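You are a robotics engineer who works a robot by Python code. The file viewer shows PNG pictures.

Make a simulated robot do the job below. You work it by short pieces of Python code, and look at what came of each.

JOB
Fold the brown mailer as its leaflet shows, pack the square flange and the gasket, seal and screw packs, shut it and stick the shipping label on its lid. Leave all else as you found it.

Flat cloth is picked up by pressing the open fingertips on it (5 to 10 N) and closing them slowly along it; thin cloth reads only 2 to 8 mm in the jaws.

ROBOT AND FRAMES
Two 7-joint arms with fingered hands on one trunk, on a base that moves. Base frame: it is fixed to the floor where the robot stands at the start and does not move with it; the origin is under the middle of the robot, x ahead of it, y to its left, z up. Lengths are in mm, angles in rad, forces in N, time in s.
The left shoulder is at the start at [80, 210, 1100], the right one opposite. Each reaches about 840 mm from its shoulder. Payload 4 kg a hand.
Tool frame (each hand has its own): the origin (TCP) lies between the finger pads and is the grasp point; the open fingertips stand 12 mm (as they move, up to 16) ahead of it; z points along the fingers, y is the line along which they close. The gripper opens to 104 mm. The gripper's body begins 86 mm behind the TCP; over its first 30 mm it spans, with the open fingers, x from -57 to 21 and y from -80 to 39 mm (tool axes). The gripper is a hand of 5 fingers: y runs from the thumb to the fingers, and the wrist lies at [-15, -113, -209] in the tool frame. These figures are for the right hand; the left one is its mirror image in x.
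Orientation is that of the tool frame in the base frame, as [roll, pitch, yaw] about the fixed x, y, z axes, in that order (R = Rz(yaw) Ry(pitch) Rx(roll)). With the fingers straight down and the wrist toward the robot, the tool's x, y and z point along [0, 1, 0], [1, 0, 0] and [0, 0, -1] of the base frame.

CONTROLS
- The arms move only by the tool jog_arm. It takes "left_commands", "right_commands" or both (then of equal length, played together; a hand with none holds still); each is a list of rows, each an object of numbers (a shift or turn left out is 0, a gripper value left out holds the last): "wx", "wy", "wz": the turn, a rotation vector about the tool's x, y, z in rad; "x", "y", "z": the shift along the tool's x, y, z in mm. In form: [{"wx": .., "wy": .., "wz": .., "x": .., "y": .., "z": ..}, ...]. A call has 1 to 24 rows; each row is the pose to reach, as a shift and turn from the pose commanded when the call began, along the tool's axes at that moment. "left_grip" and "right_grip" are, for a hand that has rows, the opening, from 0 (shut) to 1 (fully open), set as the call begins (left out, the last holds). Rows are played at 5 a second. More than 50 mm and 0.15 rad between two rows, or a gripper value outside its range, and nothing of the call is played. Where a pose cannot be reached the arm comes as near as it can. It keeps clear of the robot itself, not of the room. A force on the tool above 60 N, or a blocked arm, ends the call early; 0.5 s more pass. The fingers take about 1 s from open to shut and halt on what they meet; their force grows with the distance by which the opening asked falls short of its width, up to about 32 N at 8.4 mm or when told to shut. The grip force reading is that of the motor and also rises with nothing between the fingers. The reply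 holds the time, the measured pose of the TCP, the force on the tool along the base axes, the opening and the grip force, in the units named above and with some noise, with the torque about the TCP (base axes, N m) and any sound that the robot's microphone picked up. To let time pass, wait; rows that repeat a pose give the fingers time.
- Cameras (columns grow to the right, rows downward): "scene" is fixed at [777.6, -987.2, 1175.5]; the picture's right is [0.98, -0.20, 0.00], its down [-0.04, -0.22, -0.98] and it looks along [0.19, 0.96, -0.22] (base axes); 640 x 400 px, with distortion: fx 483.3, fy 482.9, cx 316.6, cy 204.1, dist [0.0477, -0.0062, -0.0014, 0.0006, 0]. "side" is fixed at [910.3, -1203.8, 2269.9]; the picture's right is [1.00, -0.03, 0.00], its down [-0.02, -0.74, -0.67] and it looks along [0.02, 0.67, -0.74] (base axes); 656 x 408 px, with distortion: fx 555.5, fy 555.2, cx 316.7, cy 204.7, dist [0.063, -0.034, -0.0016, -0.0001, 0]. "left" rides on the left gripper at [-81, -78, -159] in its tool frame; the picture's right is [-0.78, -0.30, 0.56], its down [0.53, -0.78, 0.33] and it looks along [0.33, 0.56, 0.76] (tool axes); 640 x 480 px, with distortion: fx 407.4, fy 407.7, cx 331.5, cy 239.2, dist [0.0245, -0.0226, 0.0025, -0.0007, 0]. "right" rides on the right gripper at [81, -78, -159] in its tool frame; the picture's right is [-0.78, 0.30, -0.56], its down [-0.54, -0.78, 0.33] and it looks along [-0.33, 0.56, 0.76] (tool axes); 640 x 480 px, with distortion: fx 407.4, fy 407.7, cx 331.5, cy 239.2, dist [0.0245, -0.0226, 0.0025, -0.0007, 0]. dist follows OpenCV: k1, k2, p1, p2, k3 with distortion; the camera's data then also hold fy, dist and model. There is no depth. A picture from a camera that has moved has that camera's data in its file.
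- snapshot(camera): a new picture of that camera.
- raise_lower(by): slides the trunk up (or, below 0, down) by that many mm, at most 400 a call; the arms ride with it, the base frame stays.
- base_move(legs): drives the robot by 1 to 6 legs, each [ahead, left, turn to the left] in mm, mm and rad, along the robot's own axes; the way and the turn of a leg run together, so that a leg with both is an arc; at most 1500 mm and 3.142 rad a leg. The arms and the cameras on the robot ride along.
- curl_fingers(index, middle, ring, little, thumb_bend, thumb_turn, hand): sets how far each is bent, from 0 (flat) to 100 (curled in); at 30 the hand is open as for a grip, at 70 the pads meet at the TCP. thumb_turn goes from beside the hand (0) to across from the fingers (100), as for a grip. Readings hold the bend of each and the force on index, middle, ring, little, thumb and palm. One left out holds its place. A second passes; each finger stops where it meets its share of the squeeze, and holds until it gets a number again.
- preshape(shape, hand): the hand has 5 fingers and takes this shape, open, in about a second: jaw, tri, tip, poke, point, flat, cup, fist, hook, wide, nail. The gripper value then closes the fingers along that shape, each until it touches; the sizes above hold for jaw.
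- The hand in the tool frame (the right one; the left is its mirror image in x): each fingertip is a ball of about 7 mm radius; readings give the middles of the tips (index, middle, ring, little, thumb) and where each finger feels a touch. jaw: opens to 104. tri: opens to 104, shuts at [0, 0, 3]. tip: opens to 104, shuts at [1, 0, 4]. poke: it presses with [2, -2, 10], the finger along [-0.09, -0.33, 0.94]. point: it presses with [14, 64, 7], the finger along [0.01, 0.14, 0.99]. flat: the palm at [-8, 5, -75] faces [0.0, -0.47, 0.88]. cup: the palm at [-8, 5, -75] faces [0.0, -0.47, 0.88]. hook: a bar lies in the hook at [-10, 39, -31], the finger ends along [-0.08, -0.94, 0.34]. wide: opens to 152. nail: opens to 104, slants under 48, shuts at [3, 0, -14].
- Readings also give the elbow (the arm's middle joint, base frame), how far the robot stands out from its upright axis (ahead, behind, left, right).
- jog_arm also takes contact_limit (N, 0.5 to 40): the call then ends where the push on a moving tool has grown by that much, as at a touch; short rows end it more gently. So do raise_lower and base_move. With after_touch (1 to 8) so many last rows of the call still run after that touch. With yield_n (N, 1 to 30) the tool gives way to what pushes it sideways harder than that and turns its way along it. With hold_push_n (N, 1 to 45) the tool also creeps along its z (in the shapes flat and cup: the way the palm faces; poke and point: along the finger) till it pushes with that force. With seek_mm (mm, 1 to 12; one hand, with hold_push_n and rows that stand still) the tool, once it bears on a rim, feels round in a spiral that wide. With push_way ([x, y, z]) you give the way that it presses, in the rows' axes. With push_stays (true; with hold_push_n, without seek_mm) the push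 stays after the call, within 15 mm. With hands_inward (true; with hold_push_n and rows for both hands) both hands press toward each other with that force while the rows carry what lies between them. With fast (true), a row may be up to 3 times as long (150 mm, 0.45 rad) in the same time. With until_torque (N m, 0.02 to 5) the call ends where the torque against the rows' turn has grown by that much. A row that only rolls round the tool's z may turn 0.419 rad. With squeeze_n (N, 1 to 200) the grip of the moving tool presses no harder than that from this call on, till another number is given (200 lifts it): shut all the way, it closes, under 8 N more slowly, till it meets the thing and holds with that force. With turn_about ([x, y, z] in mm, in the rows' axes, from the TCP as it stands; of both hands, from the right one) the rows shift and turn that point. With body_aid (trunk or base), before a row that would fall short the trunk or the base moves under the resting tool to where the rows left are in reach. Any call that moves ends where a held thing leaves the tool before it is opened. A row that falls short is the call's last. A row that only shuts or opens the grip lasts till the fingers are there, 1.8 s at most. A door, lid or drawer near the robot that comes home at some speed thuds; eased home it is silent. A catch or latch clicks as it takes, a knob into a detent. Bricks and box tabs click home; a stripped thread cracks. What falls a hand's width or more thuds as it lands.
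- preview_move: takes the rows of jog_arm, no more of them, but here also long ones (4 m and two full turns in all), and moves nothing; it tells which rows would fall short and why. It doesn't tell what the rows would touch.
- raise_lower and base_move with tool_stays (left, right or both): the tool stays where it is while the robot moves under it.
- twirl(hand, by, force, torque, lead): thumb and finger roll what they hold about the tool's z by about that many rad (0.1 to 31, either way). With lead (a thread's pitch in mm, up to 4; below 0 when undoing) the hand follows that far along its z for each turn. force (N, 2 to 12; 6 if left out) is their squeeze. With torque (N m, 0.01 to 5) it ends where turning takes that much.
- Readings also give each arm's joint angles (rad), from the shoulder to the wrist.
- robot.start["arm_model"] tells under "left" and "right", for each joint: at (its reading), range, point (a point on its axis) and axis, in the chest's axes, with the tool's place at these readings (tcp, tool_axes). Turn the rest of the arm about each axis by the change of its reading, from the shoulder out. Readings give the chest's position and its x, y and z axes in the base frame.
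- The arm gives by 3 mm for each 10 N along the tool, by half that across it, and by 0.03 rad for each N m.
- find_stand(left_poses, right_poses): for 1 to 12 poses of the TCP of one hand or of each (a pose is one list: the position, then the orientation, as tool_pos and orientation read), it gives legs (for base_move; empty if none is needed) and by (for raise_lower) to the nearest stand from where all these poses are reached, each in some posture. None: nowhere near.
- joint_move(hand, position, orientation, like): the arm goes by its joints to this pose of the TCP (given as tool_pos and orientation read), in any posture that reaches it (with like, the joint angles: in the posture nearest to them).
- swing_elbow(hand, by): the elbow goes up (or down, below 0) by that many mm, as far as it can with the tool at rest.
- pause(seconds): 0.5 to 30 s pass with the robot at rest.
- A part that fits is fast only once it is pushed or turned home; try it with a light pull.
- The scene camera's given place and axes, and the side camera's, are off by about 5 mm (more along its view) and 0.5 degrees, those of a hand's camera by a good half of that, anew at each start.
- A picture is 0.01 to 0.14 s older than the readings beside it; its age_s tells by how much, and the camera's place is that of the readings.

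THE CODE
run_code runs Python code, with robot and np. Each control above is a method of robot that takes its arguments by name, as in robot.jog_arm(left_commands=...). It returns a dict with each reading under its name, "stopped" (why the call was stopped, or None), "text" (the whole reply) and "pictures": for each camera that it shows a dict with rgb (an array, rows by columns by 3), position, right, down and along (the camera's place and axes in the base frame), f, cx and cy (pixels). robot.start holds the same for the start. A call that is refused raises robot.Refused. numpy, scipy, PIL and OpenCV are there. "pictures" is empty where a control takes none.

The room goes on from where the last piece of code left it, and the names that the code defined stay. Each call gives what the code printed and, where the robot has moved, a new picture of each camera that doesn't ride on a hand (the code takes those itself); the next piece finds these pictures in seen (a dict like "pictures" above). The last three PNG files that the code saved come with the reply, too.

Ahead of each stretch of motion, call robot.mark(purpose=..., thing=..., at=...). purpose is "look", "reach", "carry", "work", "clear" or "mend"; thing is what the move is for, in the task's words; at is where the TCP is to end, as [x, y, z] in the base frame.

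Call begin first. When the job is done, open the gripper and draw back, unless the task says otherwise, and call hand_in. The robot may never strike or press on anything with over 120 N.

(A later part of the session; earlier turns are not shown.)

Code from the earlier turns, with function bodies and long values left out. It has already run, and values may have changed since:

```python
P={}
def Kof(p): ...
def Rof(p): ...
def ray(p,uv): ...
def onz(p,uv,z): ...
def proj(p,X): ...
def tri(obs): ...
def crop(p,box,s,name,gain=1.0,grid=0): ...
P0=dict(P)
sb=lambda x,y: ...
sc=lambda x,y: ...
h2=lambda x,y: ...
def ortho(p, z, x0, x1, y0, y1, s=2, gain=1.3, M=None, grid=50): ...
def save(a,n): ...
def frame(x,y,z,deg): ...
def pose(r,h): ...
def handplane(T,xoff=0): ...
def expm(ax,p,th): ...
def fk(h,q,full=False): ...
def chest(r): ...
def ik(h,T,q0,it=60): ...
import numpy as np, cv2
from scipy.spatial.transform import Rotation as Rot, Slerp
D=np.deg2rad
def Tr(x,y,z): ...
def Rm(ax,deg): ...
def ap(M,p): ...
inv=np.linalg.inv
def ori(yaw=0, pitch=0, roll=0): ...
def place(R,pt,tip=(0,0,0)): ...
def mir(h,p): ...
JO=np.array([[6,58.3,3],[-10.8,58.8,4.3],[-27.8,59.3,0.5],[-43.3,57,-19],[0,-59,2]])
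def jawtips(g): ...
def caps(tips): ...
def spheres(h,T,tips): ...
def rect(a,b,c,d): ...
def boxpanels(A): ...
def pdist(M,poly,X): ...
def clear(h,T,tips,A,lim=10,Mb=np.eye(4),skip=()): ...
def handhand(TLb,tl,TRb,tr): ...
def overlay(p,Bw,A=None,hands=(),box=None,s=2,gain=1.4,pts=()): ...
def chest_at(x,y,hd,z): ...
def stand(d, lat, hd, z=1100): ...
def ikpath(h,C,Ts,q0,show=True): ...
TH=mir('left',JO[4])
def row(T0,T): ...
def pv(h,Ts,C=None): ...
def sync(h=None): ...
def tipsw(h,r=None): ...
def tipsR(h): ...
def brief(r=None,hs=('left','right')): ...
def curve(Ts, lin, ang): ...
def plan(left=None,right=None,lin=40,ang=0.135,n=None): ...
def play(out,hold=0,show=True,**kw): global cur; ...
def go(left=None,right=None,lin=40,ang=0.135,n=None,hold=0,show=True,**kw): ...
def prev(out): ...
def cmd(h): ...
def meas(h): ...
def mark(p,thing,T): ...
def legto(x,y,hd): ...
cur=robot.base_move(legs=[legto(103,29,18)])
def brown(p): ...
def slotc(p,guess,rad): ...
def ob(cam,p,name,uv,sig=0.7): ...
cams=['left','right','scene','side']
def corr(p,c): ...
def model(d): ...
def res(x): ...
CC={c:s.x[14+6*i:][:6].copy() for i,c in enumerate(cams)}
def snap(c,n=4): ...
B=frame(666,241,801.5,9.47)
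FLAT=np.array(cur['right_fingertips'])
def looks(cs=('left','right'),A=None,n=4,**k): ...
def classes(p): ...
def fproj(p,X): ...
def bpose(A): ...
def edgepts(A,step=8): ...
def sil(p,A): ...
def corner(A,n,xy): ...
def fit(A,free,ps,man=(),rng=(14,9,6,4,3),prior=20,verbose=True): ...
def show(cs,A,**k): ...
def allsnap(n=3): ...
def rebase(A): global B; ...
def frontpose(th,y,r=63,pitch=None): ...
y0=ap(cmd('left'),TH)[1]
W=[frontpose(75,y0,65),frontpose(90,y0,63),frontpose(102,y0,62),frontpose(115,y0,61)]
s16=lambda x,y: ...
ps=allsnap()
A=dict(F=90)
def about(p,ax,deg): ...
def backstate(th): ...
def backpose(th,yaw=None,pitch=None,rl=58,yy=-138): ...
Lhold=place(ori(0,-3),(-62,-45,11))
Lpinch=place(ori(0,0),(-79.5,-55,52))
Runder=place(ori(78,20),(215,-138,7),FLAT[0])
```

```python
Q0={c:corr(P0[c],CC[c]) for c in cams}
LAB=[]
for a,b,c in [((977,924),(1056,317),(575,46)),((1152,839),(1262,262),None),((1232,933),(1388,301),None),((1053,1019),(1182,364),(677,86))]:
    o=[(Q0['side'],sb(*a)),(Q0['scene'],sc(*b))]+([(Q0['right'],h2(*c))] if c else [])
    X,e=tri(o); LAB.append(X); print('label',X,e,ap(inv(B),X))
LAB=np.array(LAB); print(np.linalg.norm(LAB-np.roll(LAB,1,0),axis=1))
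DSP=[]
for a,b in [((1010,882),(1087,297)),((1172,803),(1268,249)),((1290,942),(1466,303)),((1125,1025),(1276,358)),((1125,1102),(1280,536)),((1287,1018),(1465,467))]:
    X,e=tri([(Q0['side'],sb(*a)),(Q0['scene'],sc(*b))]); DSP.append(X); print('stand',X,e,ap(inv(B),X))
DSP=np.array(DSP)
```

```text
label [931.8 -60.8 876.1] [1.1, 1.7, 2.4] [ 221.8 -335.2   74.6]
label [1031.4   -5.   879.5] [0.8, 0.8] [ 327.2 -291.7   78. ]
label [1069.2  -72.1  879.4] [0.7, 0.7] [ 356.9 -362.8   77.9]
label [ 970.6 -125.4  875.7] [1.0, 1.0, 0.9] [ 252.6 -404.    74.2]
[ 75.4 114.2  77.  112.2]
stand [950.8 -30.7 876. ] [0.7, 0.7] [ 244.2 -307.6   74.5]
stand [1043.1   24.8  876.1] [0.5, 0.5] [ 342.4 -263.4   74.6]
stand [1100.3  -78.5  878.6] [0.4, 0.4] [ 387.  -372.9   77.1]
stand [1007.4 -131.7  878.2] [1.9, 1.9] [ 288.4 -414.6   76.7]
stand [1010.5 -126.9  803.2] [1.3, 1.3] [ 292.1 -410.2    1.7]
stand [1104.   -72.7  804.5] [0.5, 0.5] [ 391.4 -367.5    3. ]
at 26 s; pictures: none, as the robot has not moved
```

```python
def obst(h,T,tips):
    S,Rr,N=spheres(h,B@T,tips); out=[]
    d=pdist(Tr(0,0,877),LAB[:,:2],S)-Rr; out.append(('label',N[d.argmin()],round(float(d.min()),0)))
    S2=S.copy(); S2[:,2]=np.maximum(S2[:,2],877); d=pdist(Tr(0,0,877),DSP[:4,:2],S2)-Rr; out.append(('stand',N[d.argmin()],round(float(d.min()),0)))
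    return out
def backstate(th):
    k=min(1,th/25); return dict(F=90,K=th,lid=13*k,Wr=20*k)
def backpose(th,rl=66,yy=-136):
    S=backstate(th); M=boxpanels(S)['lid'][0]
    c=ap(M,[rl,yy,-3])
    return place(ori(np.interp(th,[0,20,60,114],[67,70,95,105]),np.interp(th,[0,30,114],[14,22,18])),c,FLAT[0])
Runder=place(ori(67,14),(222,-136,7),FLAT[0]); fd=np.array([np.cos(D(67)),np.sin(D(67)),0])
Rpre=Tr(*(-68*fd))@Runder
print(clear('right',Rpre,FLAT,A,15),obst('right',Rpre,FLAT),obst('right',Runder,FLAT),clear('right',Runder,FLAT,A,15))
for th in (10,20,40,60,80,100,114):
    T=backpose(th); print(th,ap(T,FLAT[0]),clear('right',T,FLAT,backstate(th),12),obst('right',T,FLAT),handhand(Lhold,JO,T,FLAT))
LIFT=about([380,105,0],[99,-79,0],-7.5); print(ap(LIFT,[[-80,-55,50],[222,-184,0],[73,-285,0]]))
print(clear('right',Runder,FLAT,A,25,Mb=LIFT),clear('right',Rpre,FLAT,A,25,Mb=LIFT))
C=stand(520,35,22,1100); print(C[:3,3])
LP=[B@Lpinch,B@LIFT@Lpinch,B@Lhold]; RP=[B@Tr(0,0,60)@Rpre,B@Rpre,B@Runder,B@backpose(20),B@backpose(40),B@backpose(60),B@backpose(114)]
print(pv('left',LP,C)['text'][:150]); print(pv('right',RP,C)['text'][:150])
ikpath('right',C,RP,cur['right_joint angles']);
```

```text
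[('Wr', 'middle3', 8.4), ('table', 'index3', 1.8)] [('label', 'palm', 18.0), ('stand', 'palm', 16.0)] [('label', 'flange', 15.0), ('stand', 'palm', 26.0)] [('lid', 'middle3', 13.5), ('Wr', 'index3', -0.2), ('table', 'index3', 1.8)]
10 [ 219.8 -136.    26.8] [('lid', 'middle3', 12.0), ('Wr', 'ring2', -9.2)] [('label', 'flange', 18.0), ('stand', 'palm', 24.0)] (202.9, 'index3', 'thumb3')
20 [ 210.3 -136.    56.1] [('Wr', 'middle1', -10.8)] [('label', 'palm', 34.0), ('stand', 'palm', 33.0)] (197.1, 'middle1', 'thumb3')
40 [ 180.6 -136.    99.4] [('Wr', 'index1', -0.3)] [('label', 'flange', 55.0), ('stand', 'palm', 57.0)] (193.4, 'middle1', 'thumb3')
60 [ 140.2 -136.   127.9] [('Wr', 'thumb3', -4.9)] [('label', 'flange', 84.0), ('stand', 'palm', 90.0)] (170.7, 'middle1', 'index3')
80 [  92.4 -136.   140.9] [('Wr', 'thumb3', -0.9)] [('label', 'flange', 113.0), ('stand', 'palm', 124.0)] (133.8, 'palm', 'index3')
100 [  43.1 -136.   136.8] [('Wr', 'index3', 2.0)] [('label', 'flange', 133.0), ('stand', 'flange', 149.0)] (96.5, 'palm', 'index3')
114 [  10.9 -136.   123.9] [('Wr', 'index3', 2.0)] [('label', 'flange', 143.0), ('stand', 'flange', 159.0)] (72.6, 'palm', 'middle3')
[[ -73.7  -47.1  103.3]
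 [ 223.7 -181.8   42.3]
 [  75.6 -281.7   64.8]]
[('Kr', 'thumb2', 24.7), ('lid', 'middle3', 23.1), ('Wr', 'middle1', -10.8), ('Ir', 'cam', 20.3), ('table', 'index3', 1.8)] [('table', 'index3', 1.8)]
[ 202.8   18.5 1100. ]
every row is in reach
left fingertips at the last pose, as now bent (base frame): [[583.0, 168.0, 805.0], [583.0, 185.0, 804.0], [583.0, 202.0, 808.0]
every row is in reach
right fingertips at the last pose, as now bent (base frame): [[601.0, 90.0, 919.0], [620.0, 108.0, 918.0], [643.0, 106.0, 919.0]
r [0.67, 0.91, -0.49, 1.01, 1.19, -1.43, -1.09] err 0 0.00 elbow box [-159. -450.  100.] wrist [ 125. -437.  198.]
r [0.66, 0.84, -0.49, 0.92, 1.19, -1.34, -1.23] err 0 0.00 elbow box [-171. -442.   85.] wrist [ 125. -437.  138.]
r [0.5, 0.91, -0.5, 0.78, 1.19, -1.22, -1.19] err 0 0.00 elbow box [-145. -414.  102.] wrist [ 151. -374.  138.]
r [0.52, 0.92, -0.46, 0.85, 1.26, -1.3, -1.2] err 0 0.00 elbow box [-145. -420.  104.] wrist [ 148. -388.  164.]
r [0.5, 1.06, -0.44, 0.71, 1.38, -1.5, -1.36] err 0 0.00 elbow box [-120. -421.  136.] wrist [ 174. -400.  197.]
r [0.47, 1.17, -0.46, 0.61, 1.43, -1.68, -1.46] err 0 0.00 elbow box [-102. -417.  165.] wrist [ 191. -393.  230.]
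r [0.59, 0.89, -0.5, 1.2, 1.45, -1.87, -1.25] err 0 0.00 elbow box [-155. -433.   97.] wrist [ 104. -376.  237.]
at 26 s; pictures: scene, side
```

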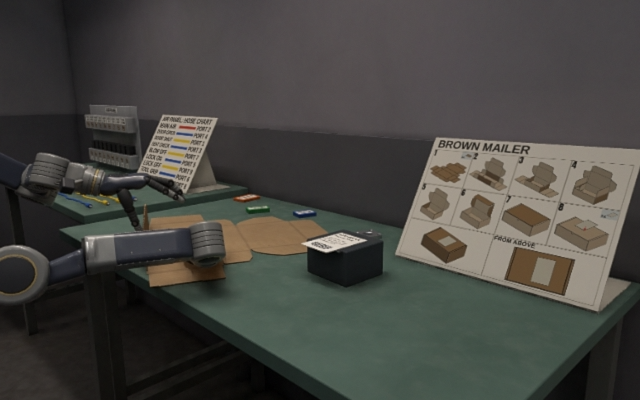

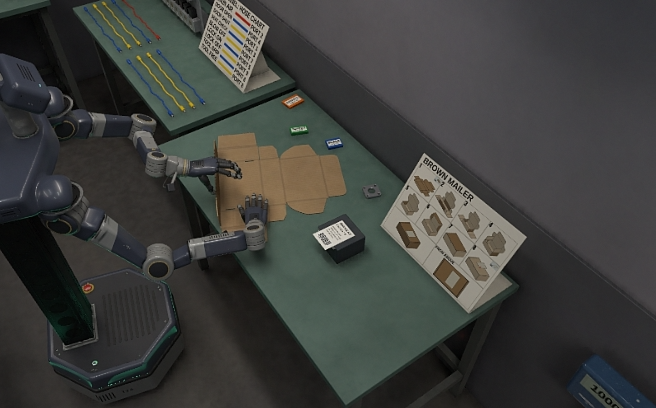

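```python
Runder=place(ori(64,14),(222,-140,7),FLAT[0]); fd=np.array([np.cos(D(64)),np.sin(D(64)),0])
Rpre=Tr(*(-68*fd))@Runder
def basedelta(x,y,hd):
    x0,y0,h0=cur['robot x, y, heading']; return inv(B)@frame(x,y,0,hd)@inv(frame(x0,y0,0,np.rad2deg(h0)))@B
Db=basedelta(203,18,22); Rb=inv(Db)@Tr(0,0,45)@Rpre; print(ap(Rb,FLAT[0]))
out=plan(left=[Lpinch],right=[Tr(0,-8,32)@cmd('right'),Rb],lin=35)
for a,b in zip(out['left'],out['right']): print(handhand(a,JO,b,FLAT),clear('left',a,JO,A,6),clear('right',b,FLAT,A,10))
mark('reach','brown mailer',Lpinch)
play(out)
cur=robot.base_move(legs=[legto(203,18,22)],tool_stays='left'); sync(); brief(); print(cur['robot x, y, heading'])
ps=allsnap(); A=fit(dict(F=90,z=1),['x','y','z','yaw','F'],ps); show(['side','right','left'],A)
```

```text
[  89.7 -228.3   52. ]
(61.5, 'index3', 'middle1') [] []
(54.9, 'index3', 'index2') [] []
(60.6, 'index3', 'index3') [] []
(87.0, 'index3', 'index3') [] []
(131.1, 'index3', 'index3') [] []
(186.4, 'index3', 'index3') [] []
t 28.3 stopped: None []
  left tcp [-79.8 -54.3  54.6] ypr [-0.2 -0.1 -0.1] cmd-meas [ 0.3 -0.7 -2.6] F [ 0.3 -0.   0.4] w 101.8 ff [0.0, 0.0, 0.0, 0.0, 0.0, 0.0]
    tips [[-21.8, -60.0, 51.8], [-21.3, -43.6, 49.4], [-20.2, -27.4, 54.4], [-22.9, -11.1, 73.3], [-138.6, -53.5, 52.6]] elbow [-331.  208.  156.] q [0.28, 1.1, -1.24, 1.65, 0.56, -1.52, 0.93]
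  right tcp [  58.4 -311.6    5.9] ypr [60.2 13.7  0. ] cmd-meas [-0.5  2.   1.8] F [-0.3  0.3  0.4] w 0.0 ff [0.0, 0.1, 0.0, 0.0, 0.0, 0.0]
    tips [[91.3, -229.6, 52.5], [114.2, -231.9, 44.7], [131.2, -250.5, 52.3], [137.8, -283.4, 58.8], [44.5, -253.6, 64.1]] elbow [-294. -451.   82.] q [0.7, 0.83, -0.48, 1.1, 1.14, -1.42, -1.06]
  note: ["left joints allow a turn about the tool's z of: [2.618, -2.269]", "right joints allow a turn about the tool's z of: [3.665, -1.047]"]
t 31.5 stopped: None []
  left tcp [-80.1 -52.4  52.6] ypr [ 0.5 -0.2 -0.1] cmd-meas [0. 0. 0.] F [-0.4  0.8  0.1] w 101.8 ff [0.1, 0.0, 0.1, 0.1, 0.0, 0.0]
    tips [[-22.0, -57.5, 49.7], [-21.7, -41.1, 47.4], [-20.8, -24.9, 52.4], [-23.7, -8.6, 71.3], [-138.9, -52.3, 50.6]] elbow [-284.  222.  140.] q [0.37, 1.02, -1.34, 1.99, 0.52, -1.68, 1.03]
  right tcp [ 165.7 -282.5    5.6] ypr [64.5 13.7  0.1] cmd-meas [0. 0. 0.] F [ 0.  -0.5 -0.4] w 0.0 ff [0.0, 0.0, 0.1, 0.1, 0.1, 0.1]
    tips [[192.4, -198.3, 52.2], [215.5, -198.9, 44.4], [233.7, -216.2, 52.0], [242.8, -248.5, 58.4], [147.5, -225.7, 63.9]] elbow [-176. -447.   85.] q [0.7, 0.83, -0.48, 1.1, 1.14, -1.42, -1.06]
[202.5, 23.9, 0.386]
fit {'x': '-2.4(0.2)', 'y': '-4.7(0.4)', 'z': '1.7(0.2)', 'yaw': '0.3(0.1)', 'F': '87.3(0.3)'} n [86, 77, 111, 208] med 0.66
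at 31 s; pictures: scene, side, a.png, b.png, c.png
```

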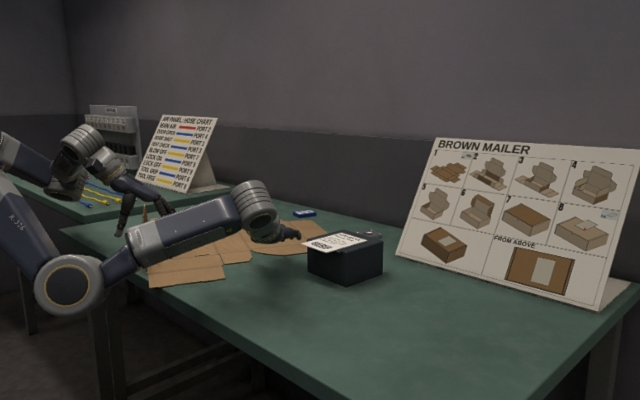

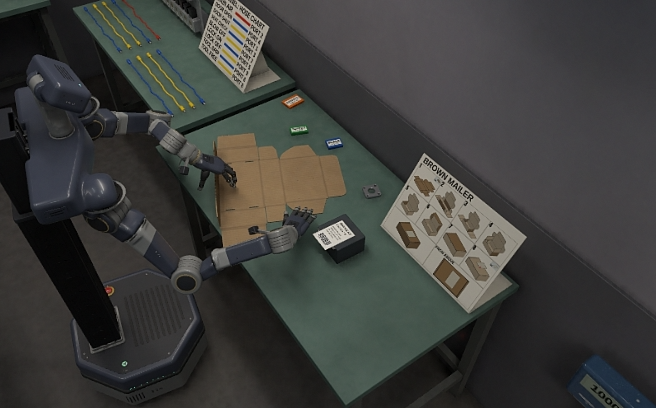

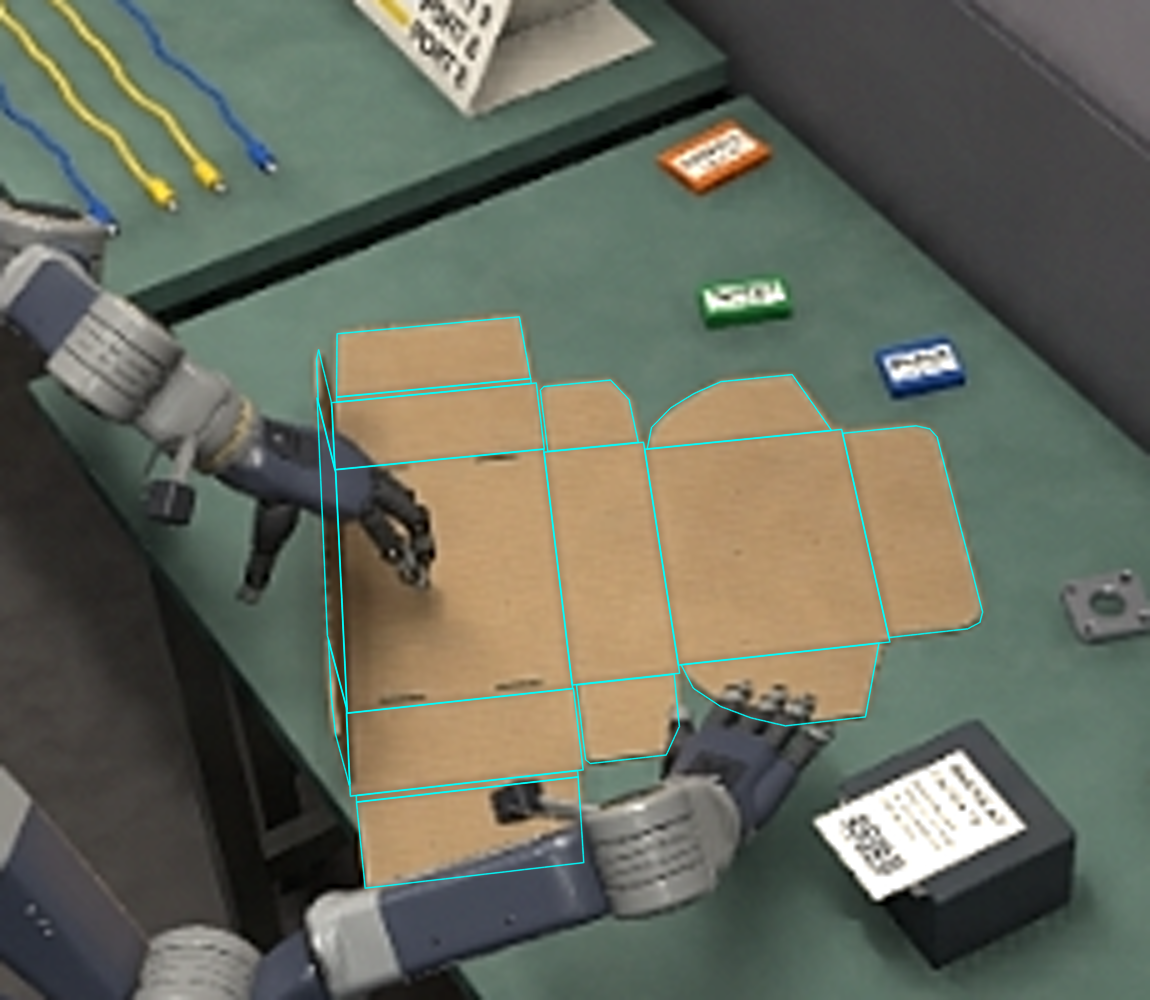

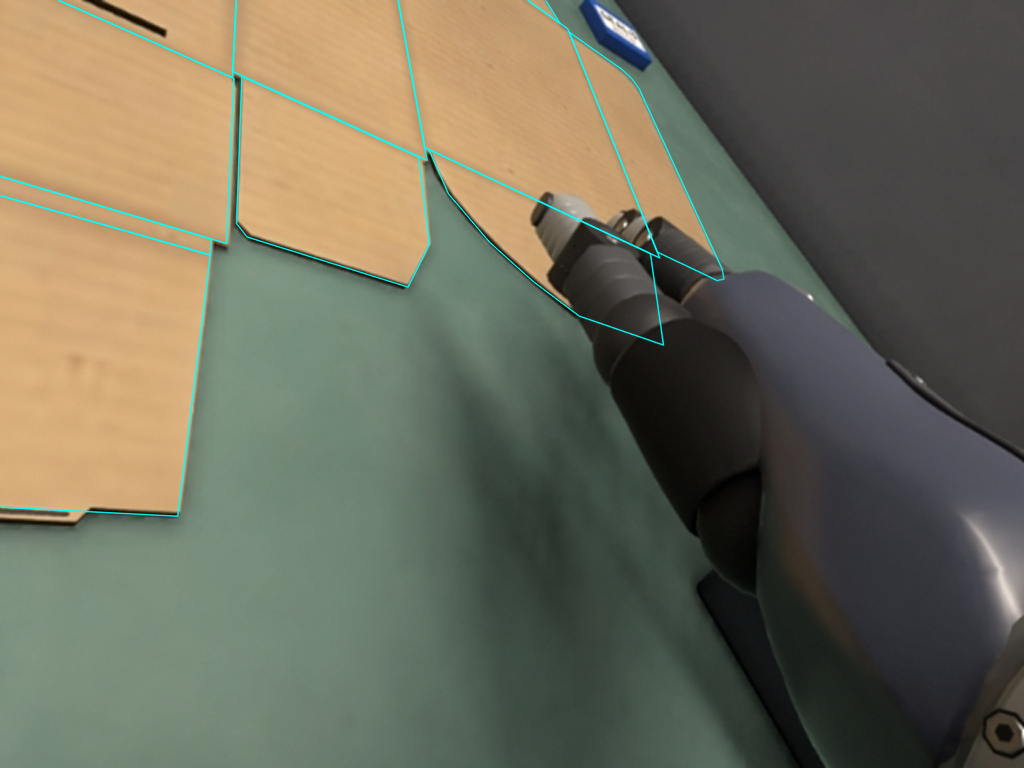

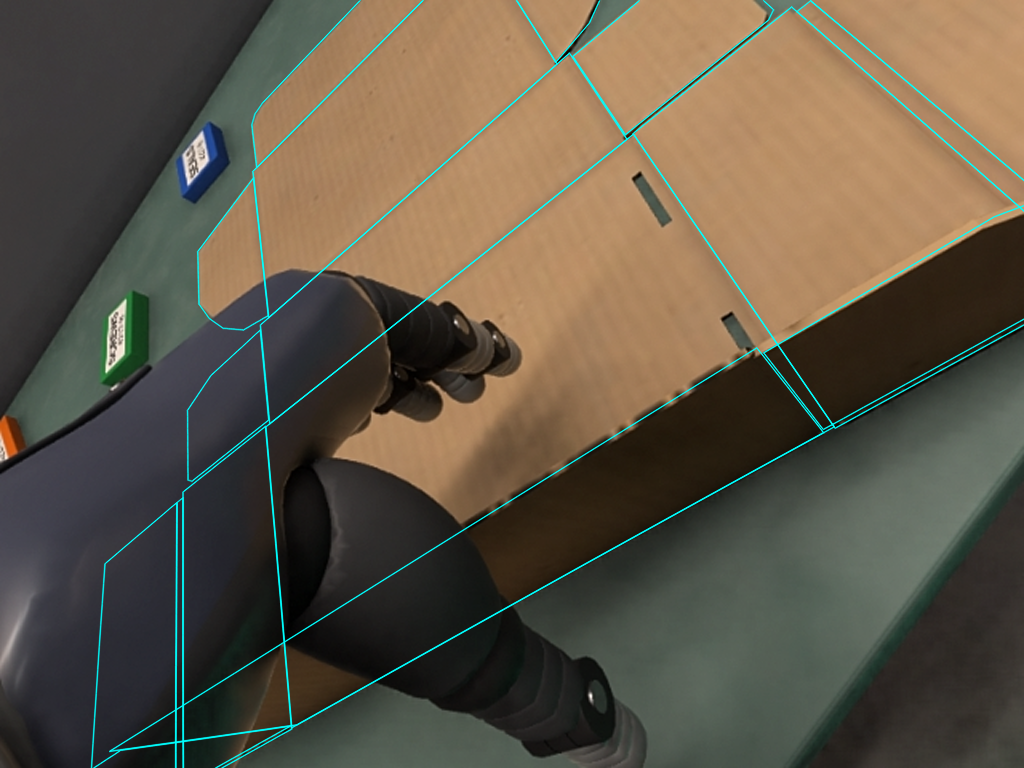

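```python
A=rebase(A); A['z']=0.5; FLAT=tipsR('right'); print(FLAT)
Lpinch=place(ori(0,3),(-82,-49,52))
Runder=place(ori(64,15),(244,-141,9),FLAT[1]); Rpre=Tr(*(-66*fd))@Runder
print(clear('right',Rpre,FLAT,A,15),obst('right',Rpre,FLAT),obst('right',Runder,FLAT))
mark('reach','brown mailer',Lpinch)
go(left=[Lpinch,Lpinch],right=[Rpre],n=5,left_grip=0.0,squeeze_n=15)
LIFT=about([380,105,0],[99,-79,0],-8.5)
mark('work','brown mailer',LIFT@Lpinch)
go(left=[LIFT@Lpinch],lin=14,hold=1)
ps=allsnap(); 
e=Rot.from_matrix(LIFT[:3,:3]).as_euler('ZYX',degrees=True)
A2=fit(dict(F=87,x=LIFT[0,3],y=LIFT[1,3],z=LIFT[2,3]-5,yaw=e[0],pit=e[1],rol=e[2],K=3,lid=3),['x','y','z','yaw','pit','rol','K','lid','Sr','Sl','Wr'],ps,rng=(20,14,9,6,4,3)); show(['scene','right','left'],A2)
```

```text
[[ 12.2  96.  -24.6]
 [ -8.9 103.3 -14.8]
 [-32.8  97.6 -24. ]
 [-54.9  74.6 -36.3]
 [ 40.9  56.  -46.3]]
[('Wr', 'middle3', 13.5), ('table', 'middle3', 3.8)] [('label', 'palm', 21.0), ('stand', 'little1', 21.0)] [('label', 'flange', 27.0), ('stand', 'palm', 29.0)]
t 33.1 stopped: None []
  left tcp [-82.5 -49.7  51.2] ypr [ 0.2  3.2 -0.1] cmd-meas [0.5 0.7 0.8] F [-1.  -0.7 -0.3] w 56.9 ff [0.0, 0.1, 0.0, 0.1, 0.0, 0.1]
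    tips [[-49.9, -55.6, 48.7], [-46.1, -38.2, 49.1], [-45.0, -22.4, 53.0], [-41.9, -7.5, 65.0], [-118.2, -49.9, 46.3]] elbow [-286.  229.  133.] q [0.39, 0.99, -1.38, 2.03, 0.44, -1.66, 1.07]
  right tcp [ 165.  -281.2  -30.9] ypr [63.7 15.2  0. ] cmd-meas [-0.  -1.4 -1.1] F [-0.4 -0.2  0.3] w 0.0 ff [0.0, 0.0, 0.0, 0.0, 0.1, 0.1]
    tips [[192.2, -198.6, 18.0], [215.4, -199.3, 10.5], [233.3, -217.0, 17.9], [241.9, -249.5, 23.7], [146.9, -225.6, 28.5]] elbow [-190. -436.   71.] q [0.7, 0.76, -0.46, 1.05, 1.15, -1.36, -1.16]
  note: ["left joints allow a turn about the tool's z of: [4.014, -0.524]", "right joints allow a turn about the tool's z of: [3.665, -1.047]"]
t 35.1 stopped: None []
  left tcp [-74.7 -39.1 112. ] ypr [ 0.  -2.4 -6.5] cmd-meas [ 0.3 -0.4 -0.2] F [0.3 0.3 0.1] w 0.0 ff [0.0, 0.1, 0.0, 0.0, 0.1, 0.0]
    tips [[-72.0, -45.5, 108.3], [-70.3, -28.9, 106.2], [-70.9, -12.4, 108.7], [-60.5, 4.4, 118.8], [-84.1, -39.0, 109.2]] elbow [-272.  237.  155.] q [0.38, 1.1, -1.12, 1.98, 0.75, -1.74, 0.99]
  right tcp [ 165.  -281.5  -30.8] ypr [64.1 15.1  0.1] cmd-meas [ 0.  -1.1 -1.2] F [-0.6 -0.5 -0.3] w 0.0 ff [0.0, 0.0, 0.0, 0.0, 0.0, 0.0]
    tips [[191.8, -198.6, 18.0], [214.9, -199.2, 10.4], [233.0, -216.8, 17.8], [241.8, -249.3, 23.6], [146.6, -225.9, 28.5]] elbow [-190. -436.   71.] q [0.7, 0.77, -0.46, 1.05, 1.15, -1.36, -1.16]
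  note: ["left joints allow a turn about the tool's z of: [3.665, -2.269]"]
fit {'x': '0.8(0.2)', 'y': '2.0(0.4)', 'z': '-0.9(0.9)', 'yaw': '-0.1(0.1)', 'pit': '-0.9(0.3)', 'rol': '0.1(0.1)', 'K': '1.3(0.8)', 'lid': '-2.5(0.8)', 'Sr': '20.2(0.5)', 'Sl': '1.0(0.4)', 'Wr': '0.5(0.8)'} n [121, 62, 110, 219] med 0.6
at 35 s; pictures: scene, side, a.png, b.png, c.png
```

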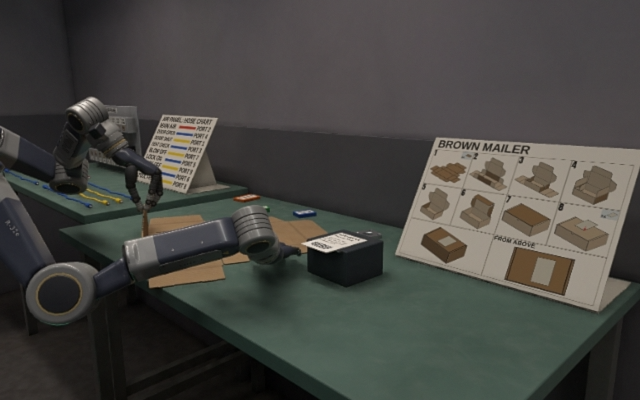

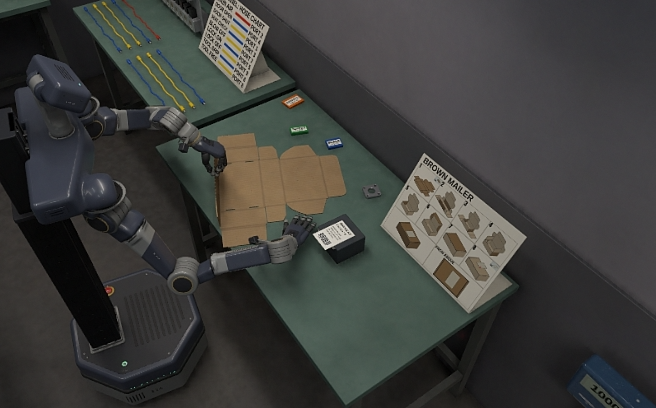

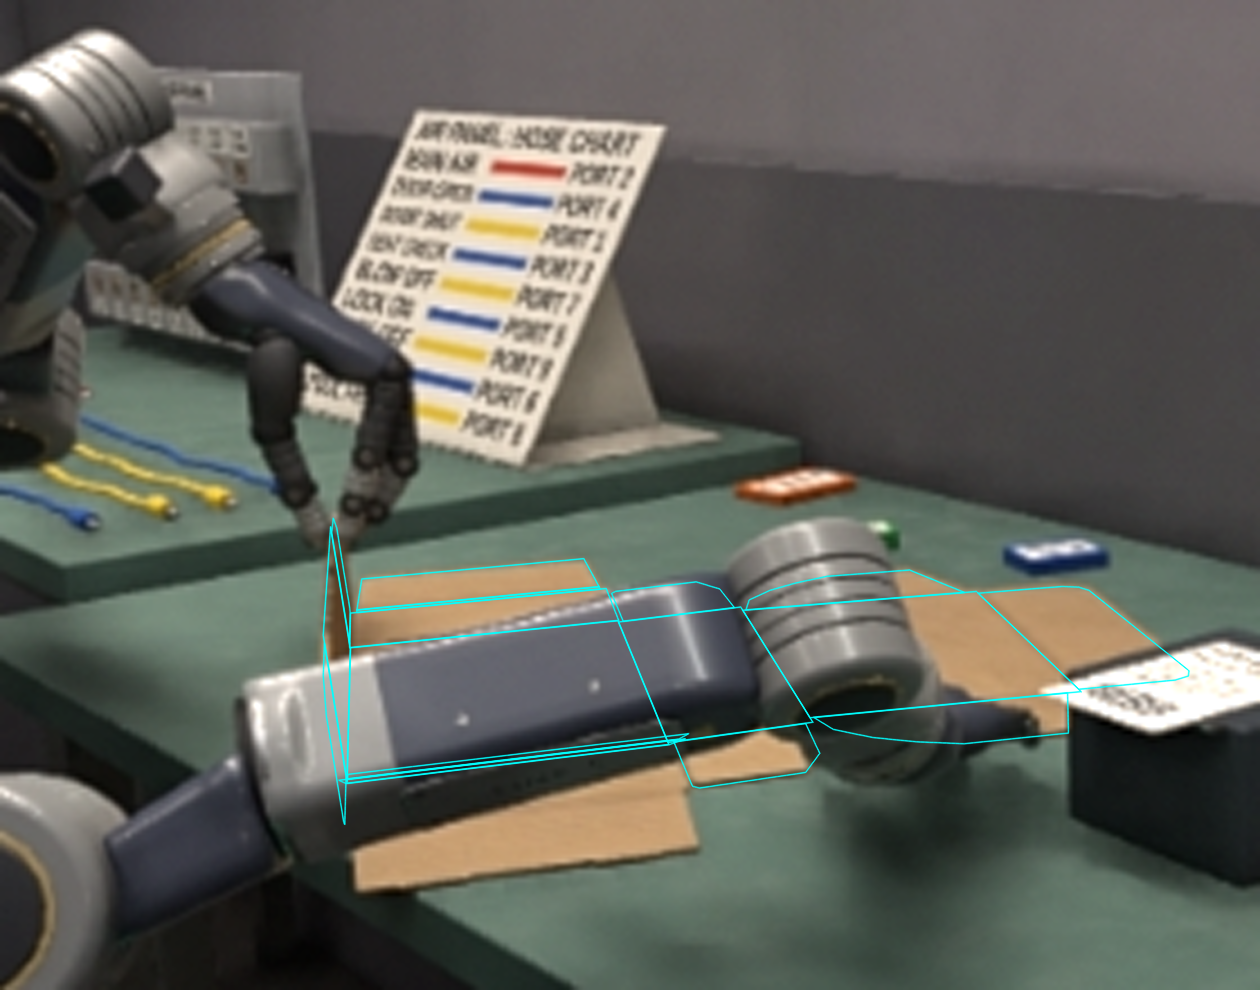

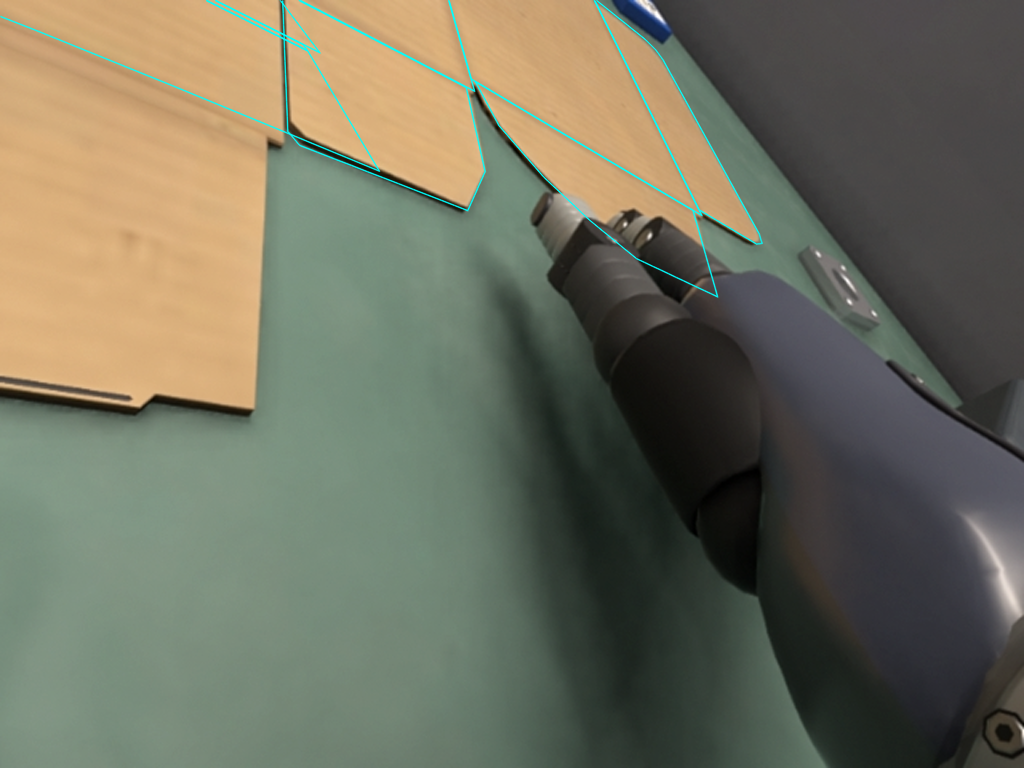

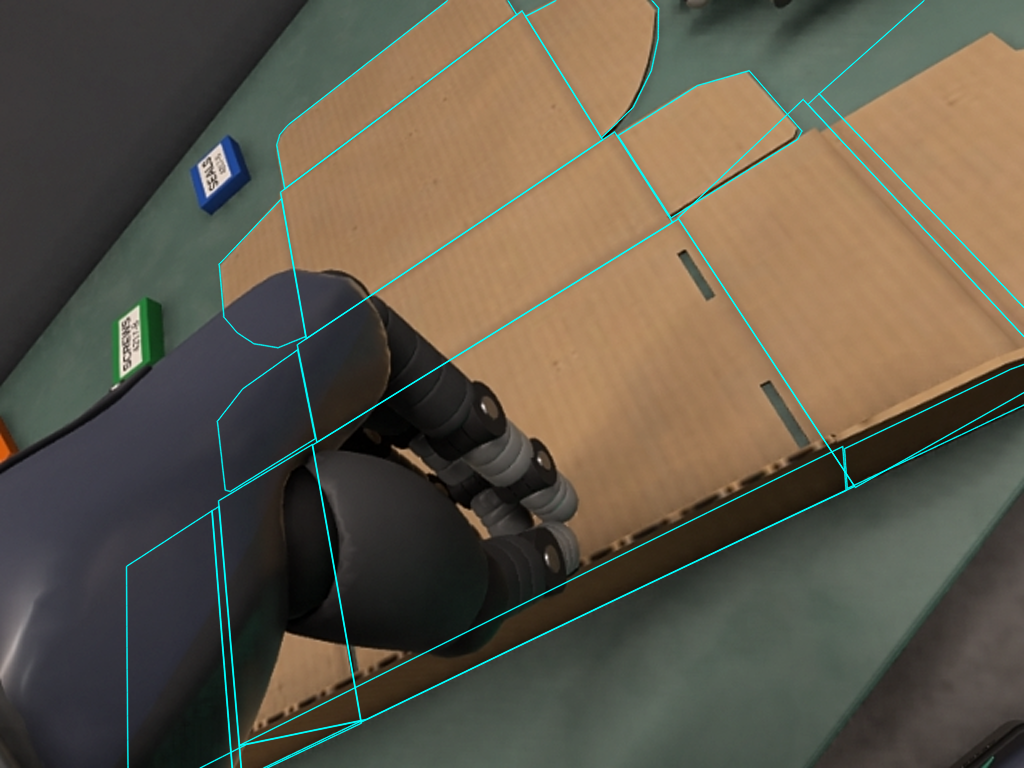

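```python
mark('mend','brown mailer',Lpinch)
go(left=[Tr(0,0,42)@Lpinch],n=3,left_grip=0.3,show=False); print(cur['left_grip_width'])
if cur['left_grip_width']>20:
    go(left=[Lpinch],lin=22,show=False)
    play({'left':[Lpinch]},left_grip=0.0)
    print(cur['left_grip_force'])
```

```text
28.5
t 38.6 stopped: None []
  left tcp [-80.3 -47.6  51.9] ypr [-0.2  3.1  0.1] cmd-meas [-1.7 -1.4  0.1] F [-0.   0.7  0.5] w 0.0 ff [6.8, 2.3, 3.5, 0.9, 13.3, 0.0]
    tips [[-73.8, -53.6, 48.8], [-72.6, -35.8, 48.1], [-74.9, -20.0, 51.2], [-75.6, -3.9, 64.9], [-86.2, -47.4, 48.6]] elbow [-287.  232.  137.] q [0.39, 1.0, -1.39, 2.03, 0.45, -1.66, 1.07]
  right tcp [ 165.1 -281.7  -30.8] ypr [64.1 15.1  0.1] cmd-meas [-0.1 -1.  -1.2] F [-0.9  0.9 -0.2] w 0.0 ff [0.0, 0.0, 0.0, 0.1, 0.1, 0.0]
    tips [[191.9, -198.7, 18.0], [215.0, -199.3, 10.4], [233.1, -216.9, 17.8], [241.9, -249.4, 23.6], [146.7, -226.0, 28.5]] elbow [-190. -432.   74.] q [0.7, 0.77, -0.46, 1.05, 1.15, -1.36, -1.16]
  note: ["left joints allow a turn about the tool's z of: [4.014, -0.524]"]
14.3
at 39 s; pictures: scene, side
```

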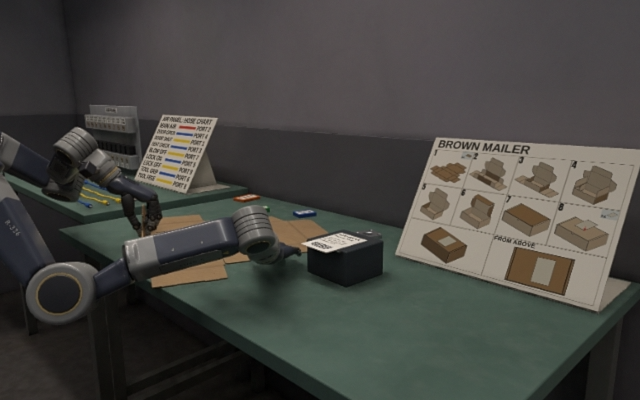

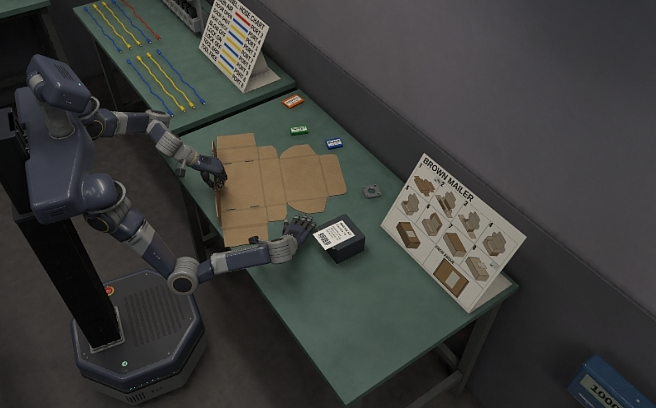

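```python
mark('work','brown mailer',LIFT@Lpinch)
go(left=[LIFT@Lpinch],lin=14,hold=1)
ps=allsnap(); 
A2=fit(dict(F=87,x=LIFT[0,3],y=LIFT[1,3],z=LIFT[2,3]-5,yaw=e[0],pit=e[1],rol=e[2],K=3,lid=3),['x','y','z','yaw','pit','rol','K','lid','Sr','Sl','Wr'],ps,rng=(20,14,9,6,4,3)); show(['scene','right','left'],A2)
print([corner(A2,'Wr',xy) for xy in [(45,-58),(68,-69),(125,-69)]],corner(A2,'Kr',(59,-75)),corner(A2,'Ir',(76,73)))
```

```text
t 40.3 stopped: None []
  left tcp [-75.2 -38.8 113.8] ypr [ 0.1 -2.1 -6.7] cmd-meas [ 0.8 -0.7 -2. ] F [ 0.   0.  -0.4] w 0.0 ff [8.2, 3.0, 2.7, 0.2, 14.2, 0.0]
    tips [[-67.9, -44.7, 110.4], [-68.6, -27.7, 108.5], [-71.2, -12.2, 109.2], [-71.7, 5.8, 121.7], [-81.4, -39.1, 111.0]] elbow [-269.  234.  160.] q [0.38, 1.11, -1.12, 1.98, 0.75, -1.74, 1.0]
  right tcp [ 165.  -281.5  -30.8] ypr [64.1 15.1  0.1] cmd-meas [ 0.  -1.1 -1.2] F [ 0.2 -0.2 -0.2] w 0.0 ff [0.0, 0.0, 0.1, 0.0, 0.1, 0.0]
    tips [[191.8, -198.6, 18.0], [214.9, -199.2, 10.4], [233.0, -216.8, 17.8], [241.8, -249.3, 23.6], [146.6, -225.9, 28.5]] elbow [-190. -432.   74.] q [0.7, 0.77, -0.46, 1.05, 1.15, -1.36, -1.16]
  note: ["left joints allow a turn about the tool's z of: [3.665, -2.269]"]
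fit {'x': '-1.8(0.2)', 'y': '8.2(0.5)', 'z': '46.6(0.6)', 'yaw': '5.4(0.1)', 'pit': '4.9(0.3)', 'rol': '-5.9(0.1)', 'K': '-1.4(0.8)', 'lid': '1.7(0.7)', 'Sr': '0.2(0.4)', 'Sl': '0.3(0.3)', 'Wr': '-0.4(0.6)'} n [138, 28, 89, 296] med 0.59
[array([ 215.6, -143.8,   44.1]), array([ 239.5, -152.5,   43.3]), array([ 296.1, -147.2,   38.7])] [ 155.8 -174.9   52.7] [  99.9 -266.9   69.3]
at 40 s; pictures: scene, side, a.png, b.png, c.png
```

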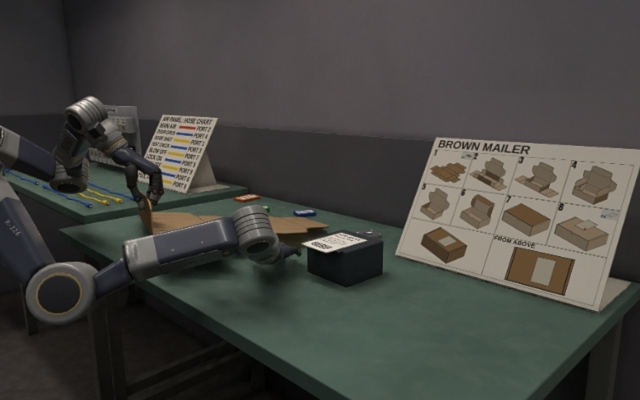

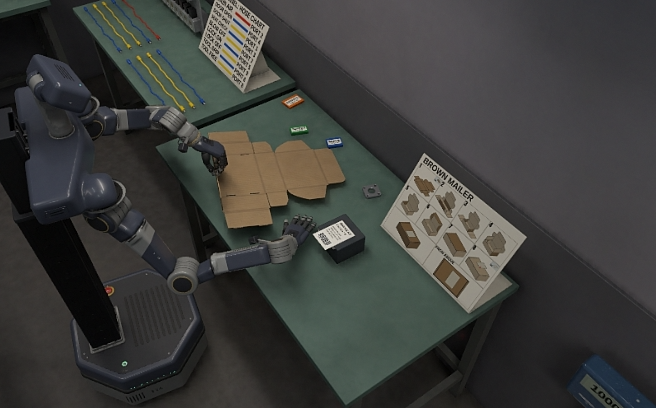

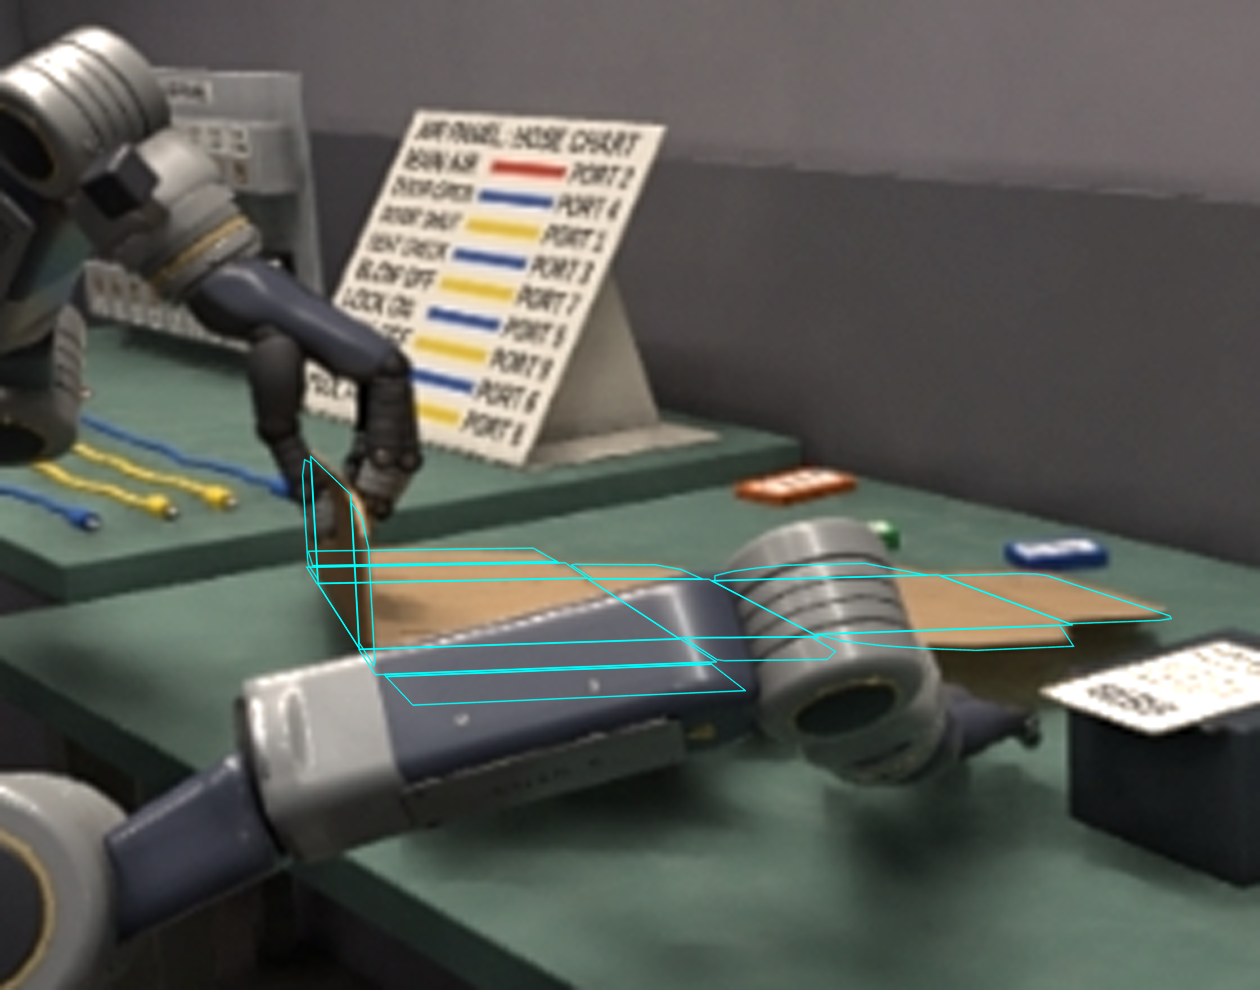

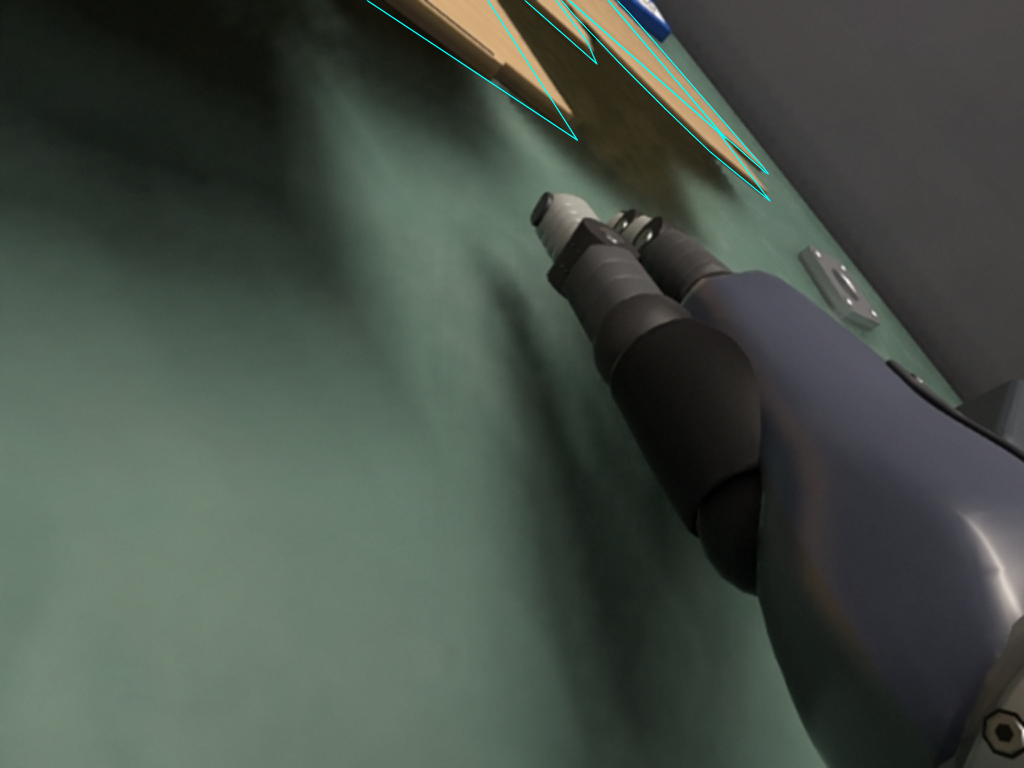

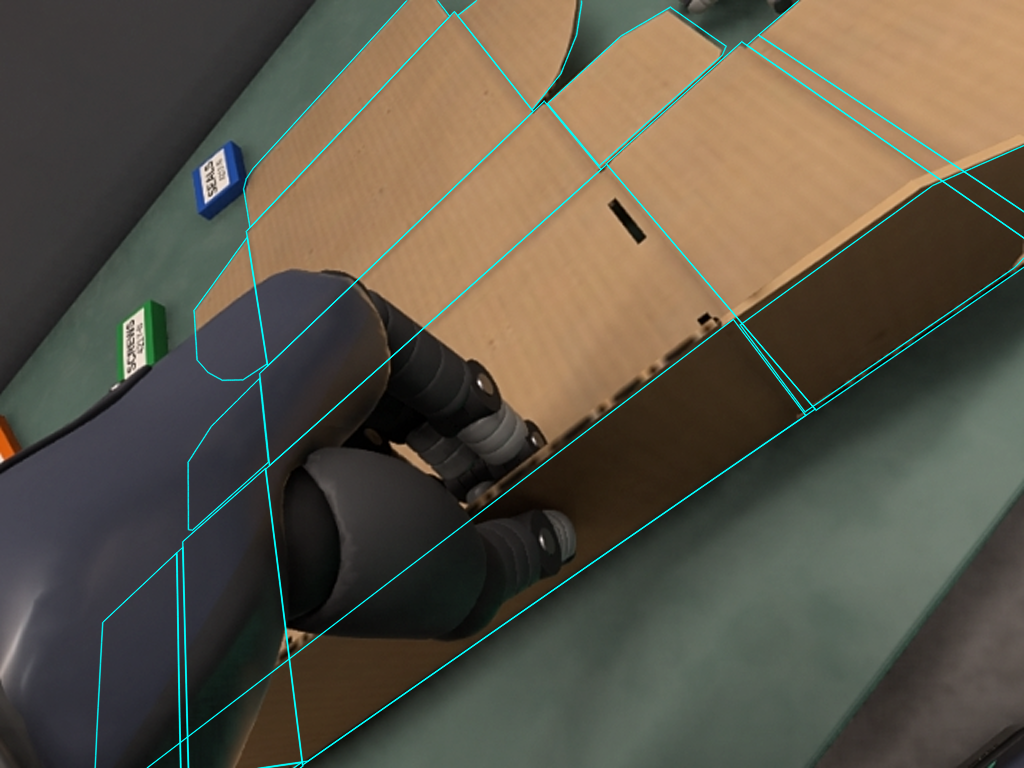

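```python
YW=about([-80,-45,0],[0,0,1],-3)
Mb=YW@bpose(A2); Mf=YW@inv(LIFT)@bpose(A2); print(Mf[:3,3],Rot.from_matrix(Mf[:3,:3]).as_euler('ZYX',degrees=True))
Runder=place(ori(65,16),(247,-130,9),FLAT[1])
print(clear('right',Runder,FLAT,A2,25,Mb=Mb),obst('right',Runder,FLAT),ap(inv(Mf)@Runder,FLAT))
mark('reach','brown mailer',Runder)
go(left=[YW@LIFT@Lpinch],right=[Runder],lin=22,show=False)
Ldown=YW@Lpinch
go(left=[Ldown],lin=16,hold=1)
ps=allsnap(); 
A3=fit(dict(F=90,x=0,y=3,z=9,yaw=2.4,pit=-6,rol=-1,K=0,lid=0,Wr=5),['x','y','z','yaw','pit','rol','K','lid','Sr','Sl','Wr'],ps,rng=(20,14,9,6,4,3)); show(['scene','right','left'],A3)
```

```text
[-1.4  1.5 -0.3] [ 2.6 -1.   0.2]
[('Kr', 'thumb2', 19.1), ('Wr', 'index1', -2.5), ('Ir', 'cam', 11.8), ('table', 'middle3', 3.8)] [('label', 'flange', 22.0), ('stand', 'palm', 31.0)] [[ 219.1 -141.5   13.3]
 [ 242.2 -142.7    5.5]
 [ 259.8 -160.9   12.5]
 [ 267.6 -193.7   17.9]
 [ 173.3 -167.5   24. ]]
t 43.1 stopped: None []
  left tcp [-80.9 -47.7  52.5] ypr [-3.1  3.2 -0.1] cmd-meas [-1.3 -1.2 -0.5] F [-0.7 -0.3  1. ] w 0.0 ff [11.4, 2.0, 0.8, 0.0, 14.2, 0.0]
    tips [[-73.0, -53.7, 47.3], [-74.1, -37.7, 50.1], [-77.2, -21.4, 54.5], [-76.8, -5.9, 65.2], [-85.5, -47.4, 49.2]] elbow [-294.  235.  132.] q [0.43, 0.98, -1.38, 2.04, 0.46, -1.62, 1.0]
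  right tcp [ 199.2 -213.8  -31. ] ypr [64.8 16.1 -0.1] cmd-meas [-0.5  1.2 -2.7] F [ 0.2 -0.   0. ] w 95.8 ff [0.0, 0.0, 0.1, 0.0, 0.0, 0.0]
    tips [[224.4, -131.3, 19.3], [247.7, -131.5, 11.9], [265.9, -148.9, 19.2], [275.0, -181.4, 24.7], [179.5, -159.3, 29.0]] elbow [-156. -406.   91.] q [0.52, 0.86, -0.45, 0.88, 1.16, -1.22, -1.15]
  note: ["left joints allow a turn about the tool's z of: [3.84, -0.524]"]
fit {'x': '-9.6(0.2)', 'y': '17.2(0.4)', 'z': '1.8(0.6)', 'yaw': '11.0(0.1)', 'pit': '-1.8(0.2)', 'rol': '0.4(0.1)', 'K': '-3.2(0.8)', 'lid': '1.2(0.7)', 'Sr': '0.4(0.3)', 'Sl': '0.2(0.4)', 'Wr': '1.5(0.7)'} n [125, 57, 159, 258] med 0.64
at 43 s; pictures: scene, side, a.png, b.png, c.png
```

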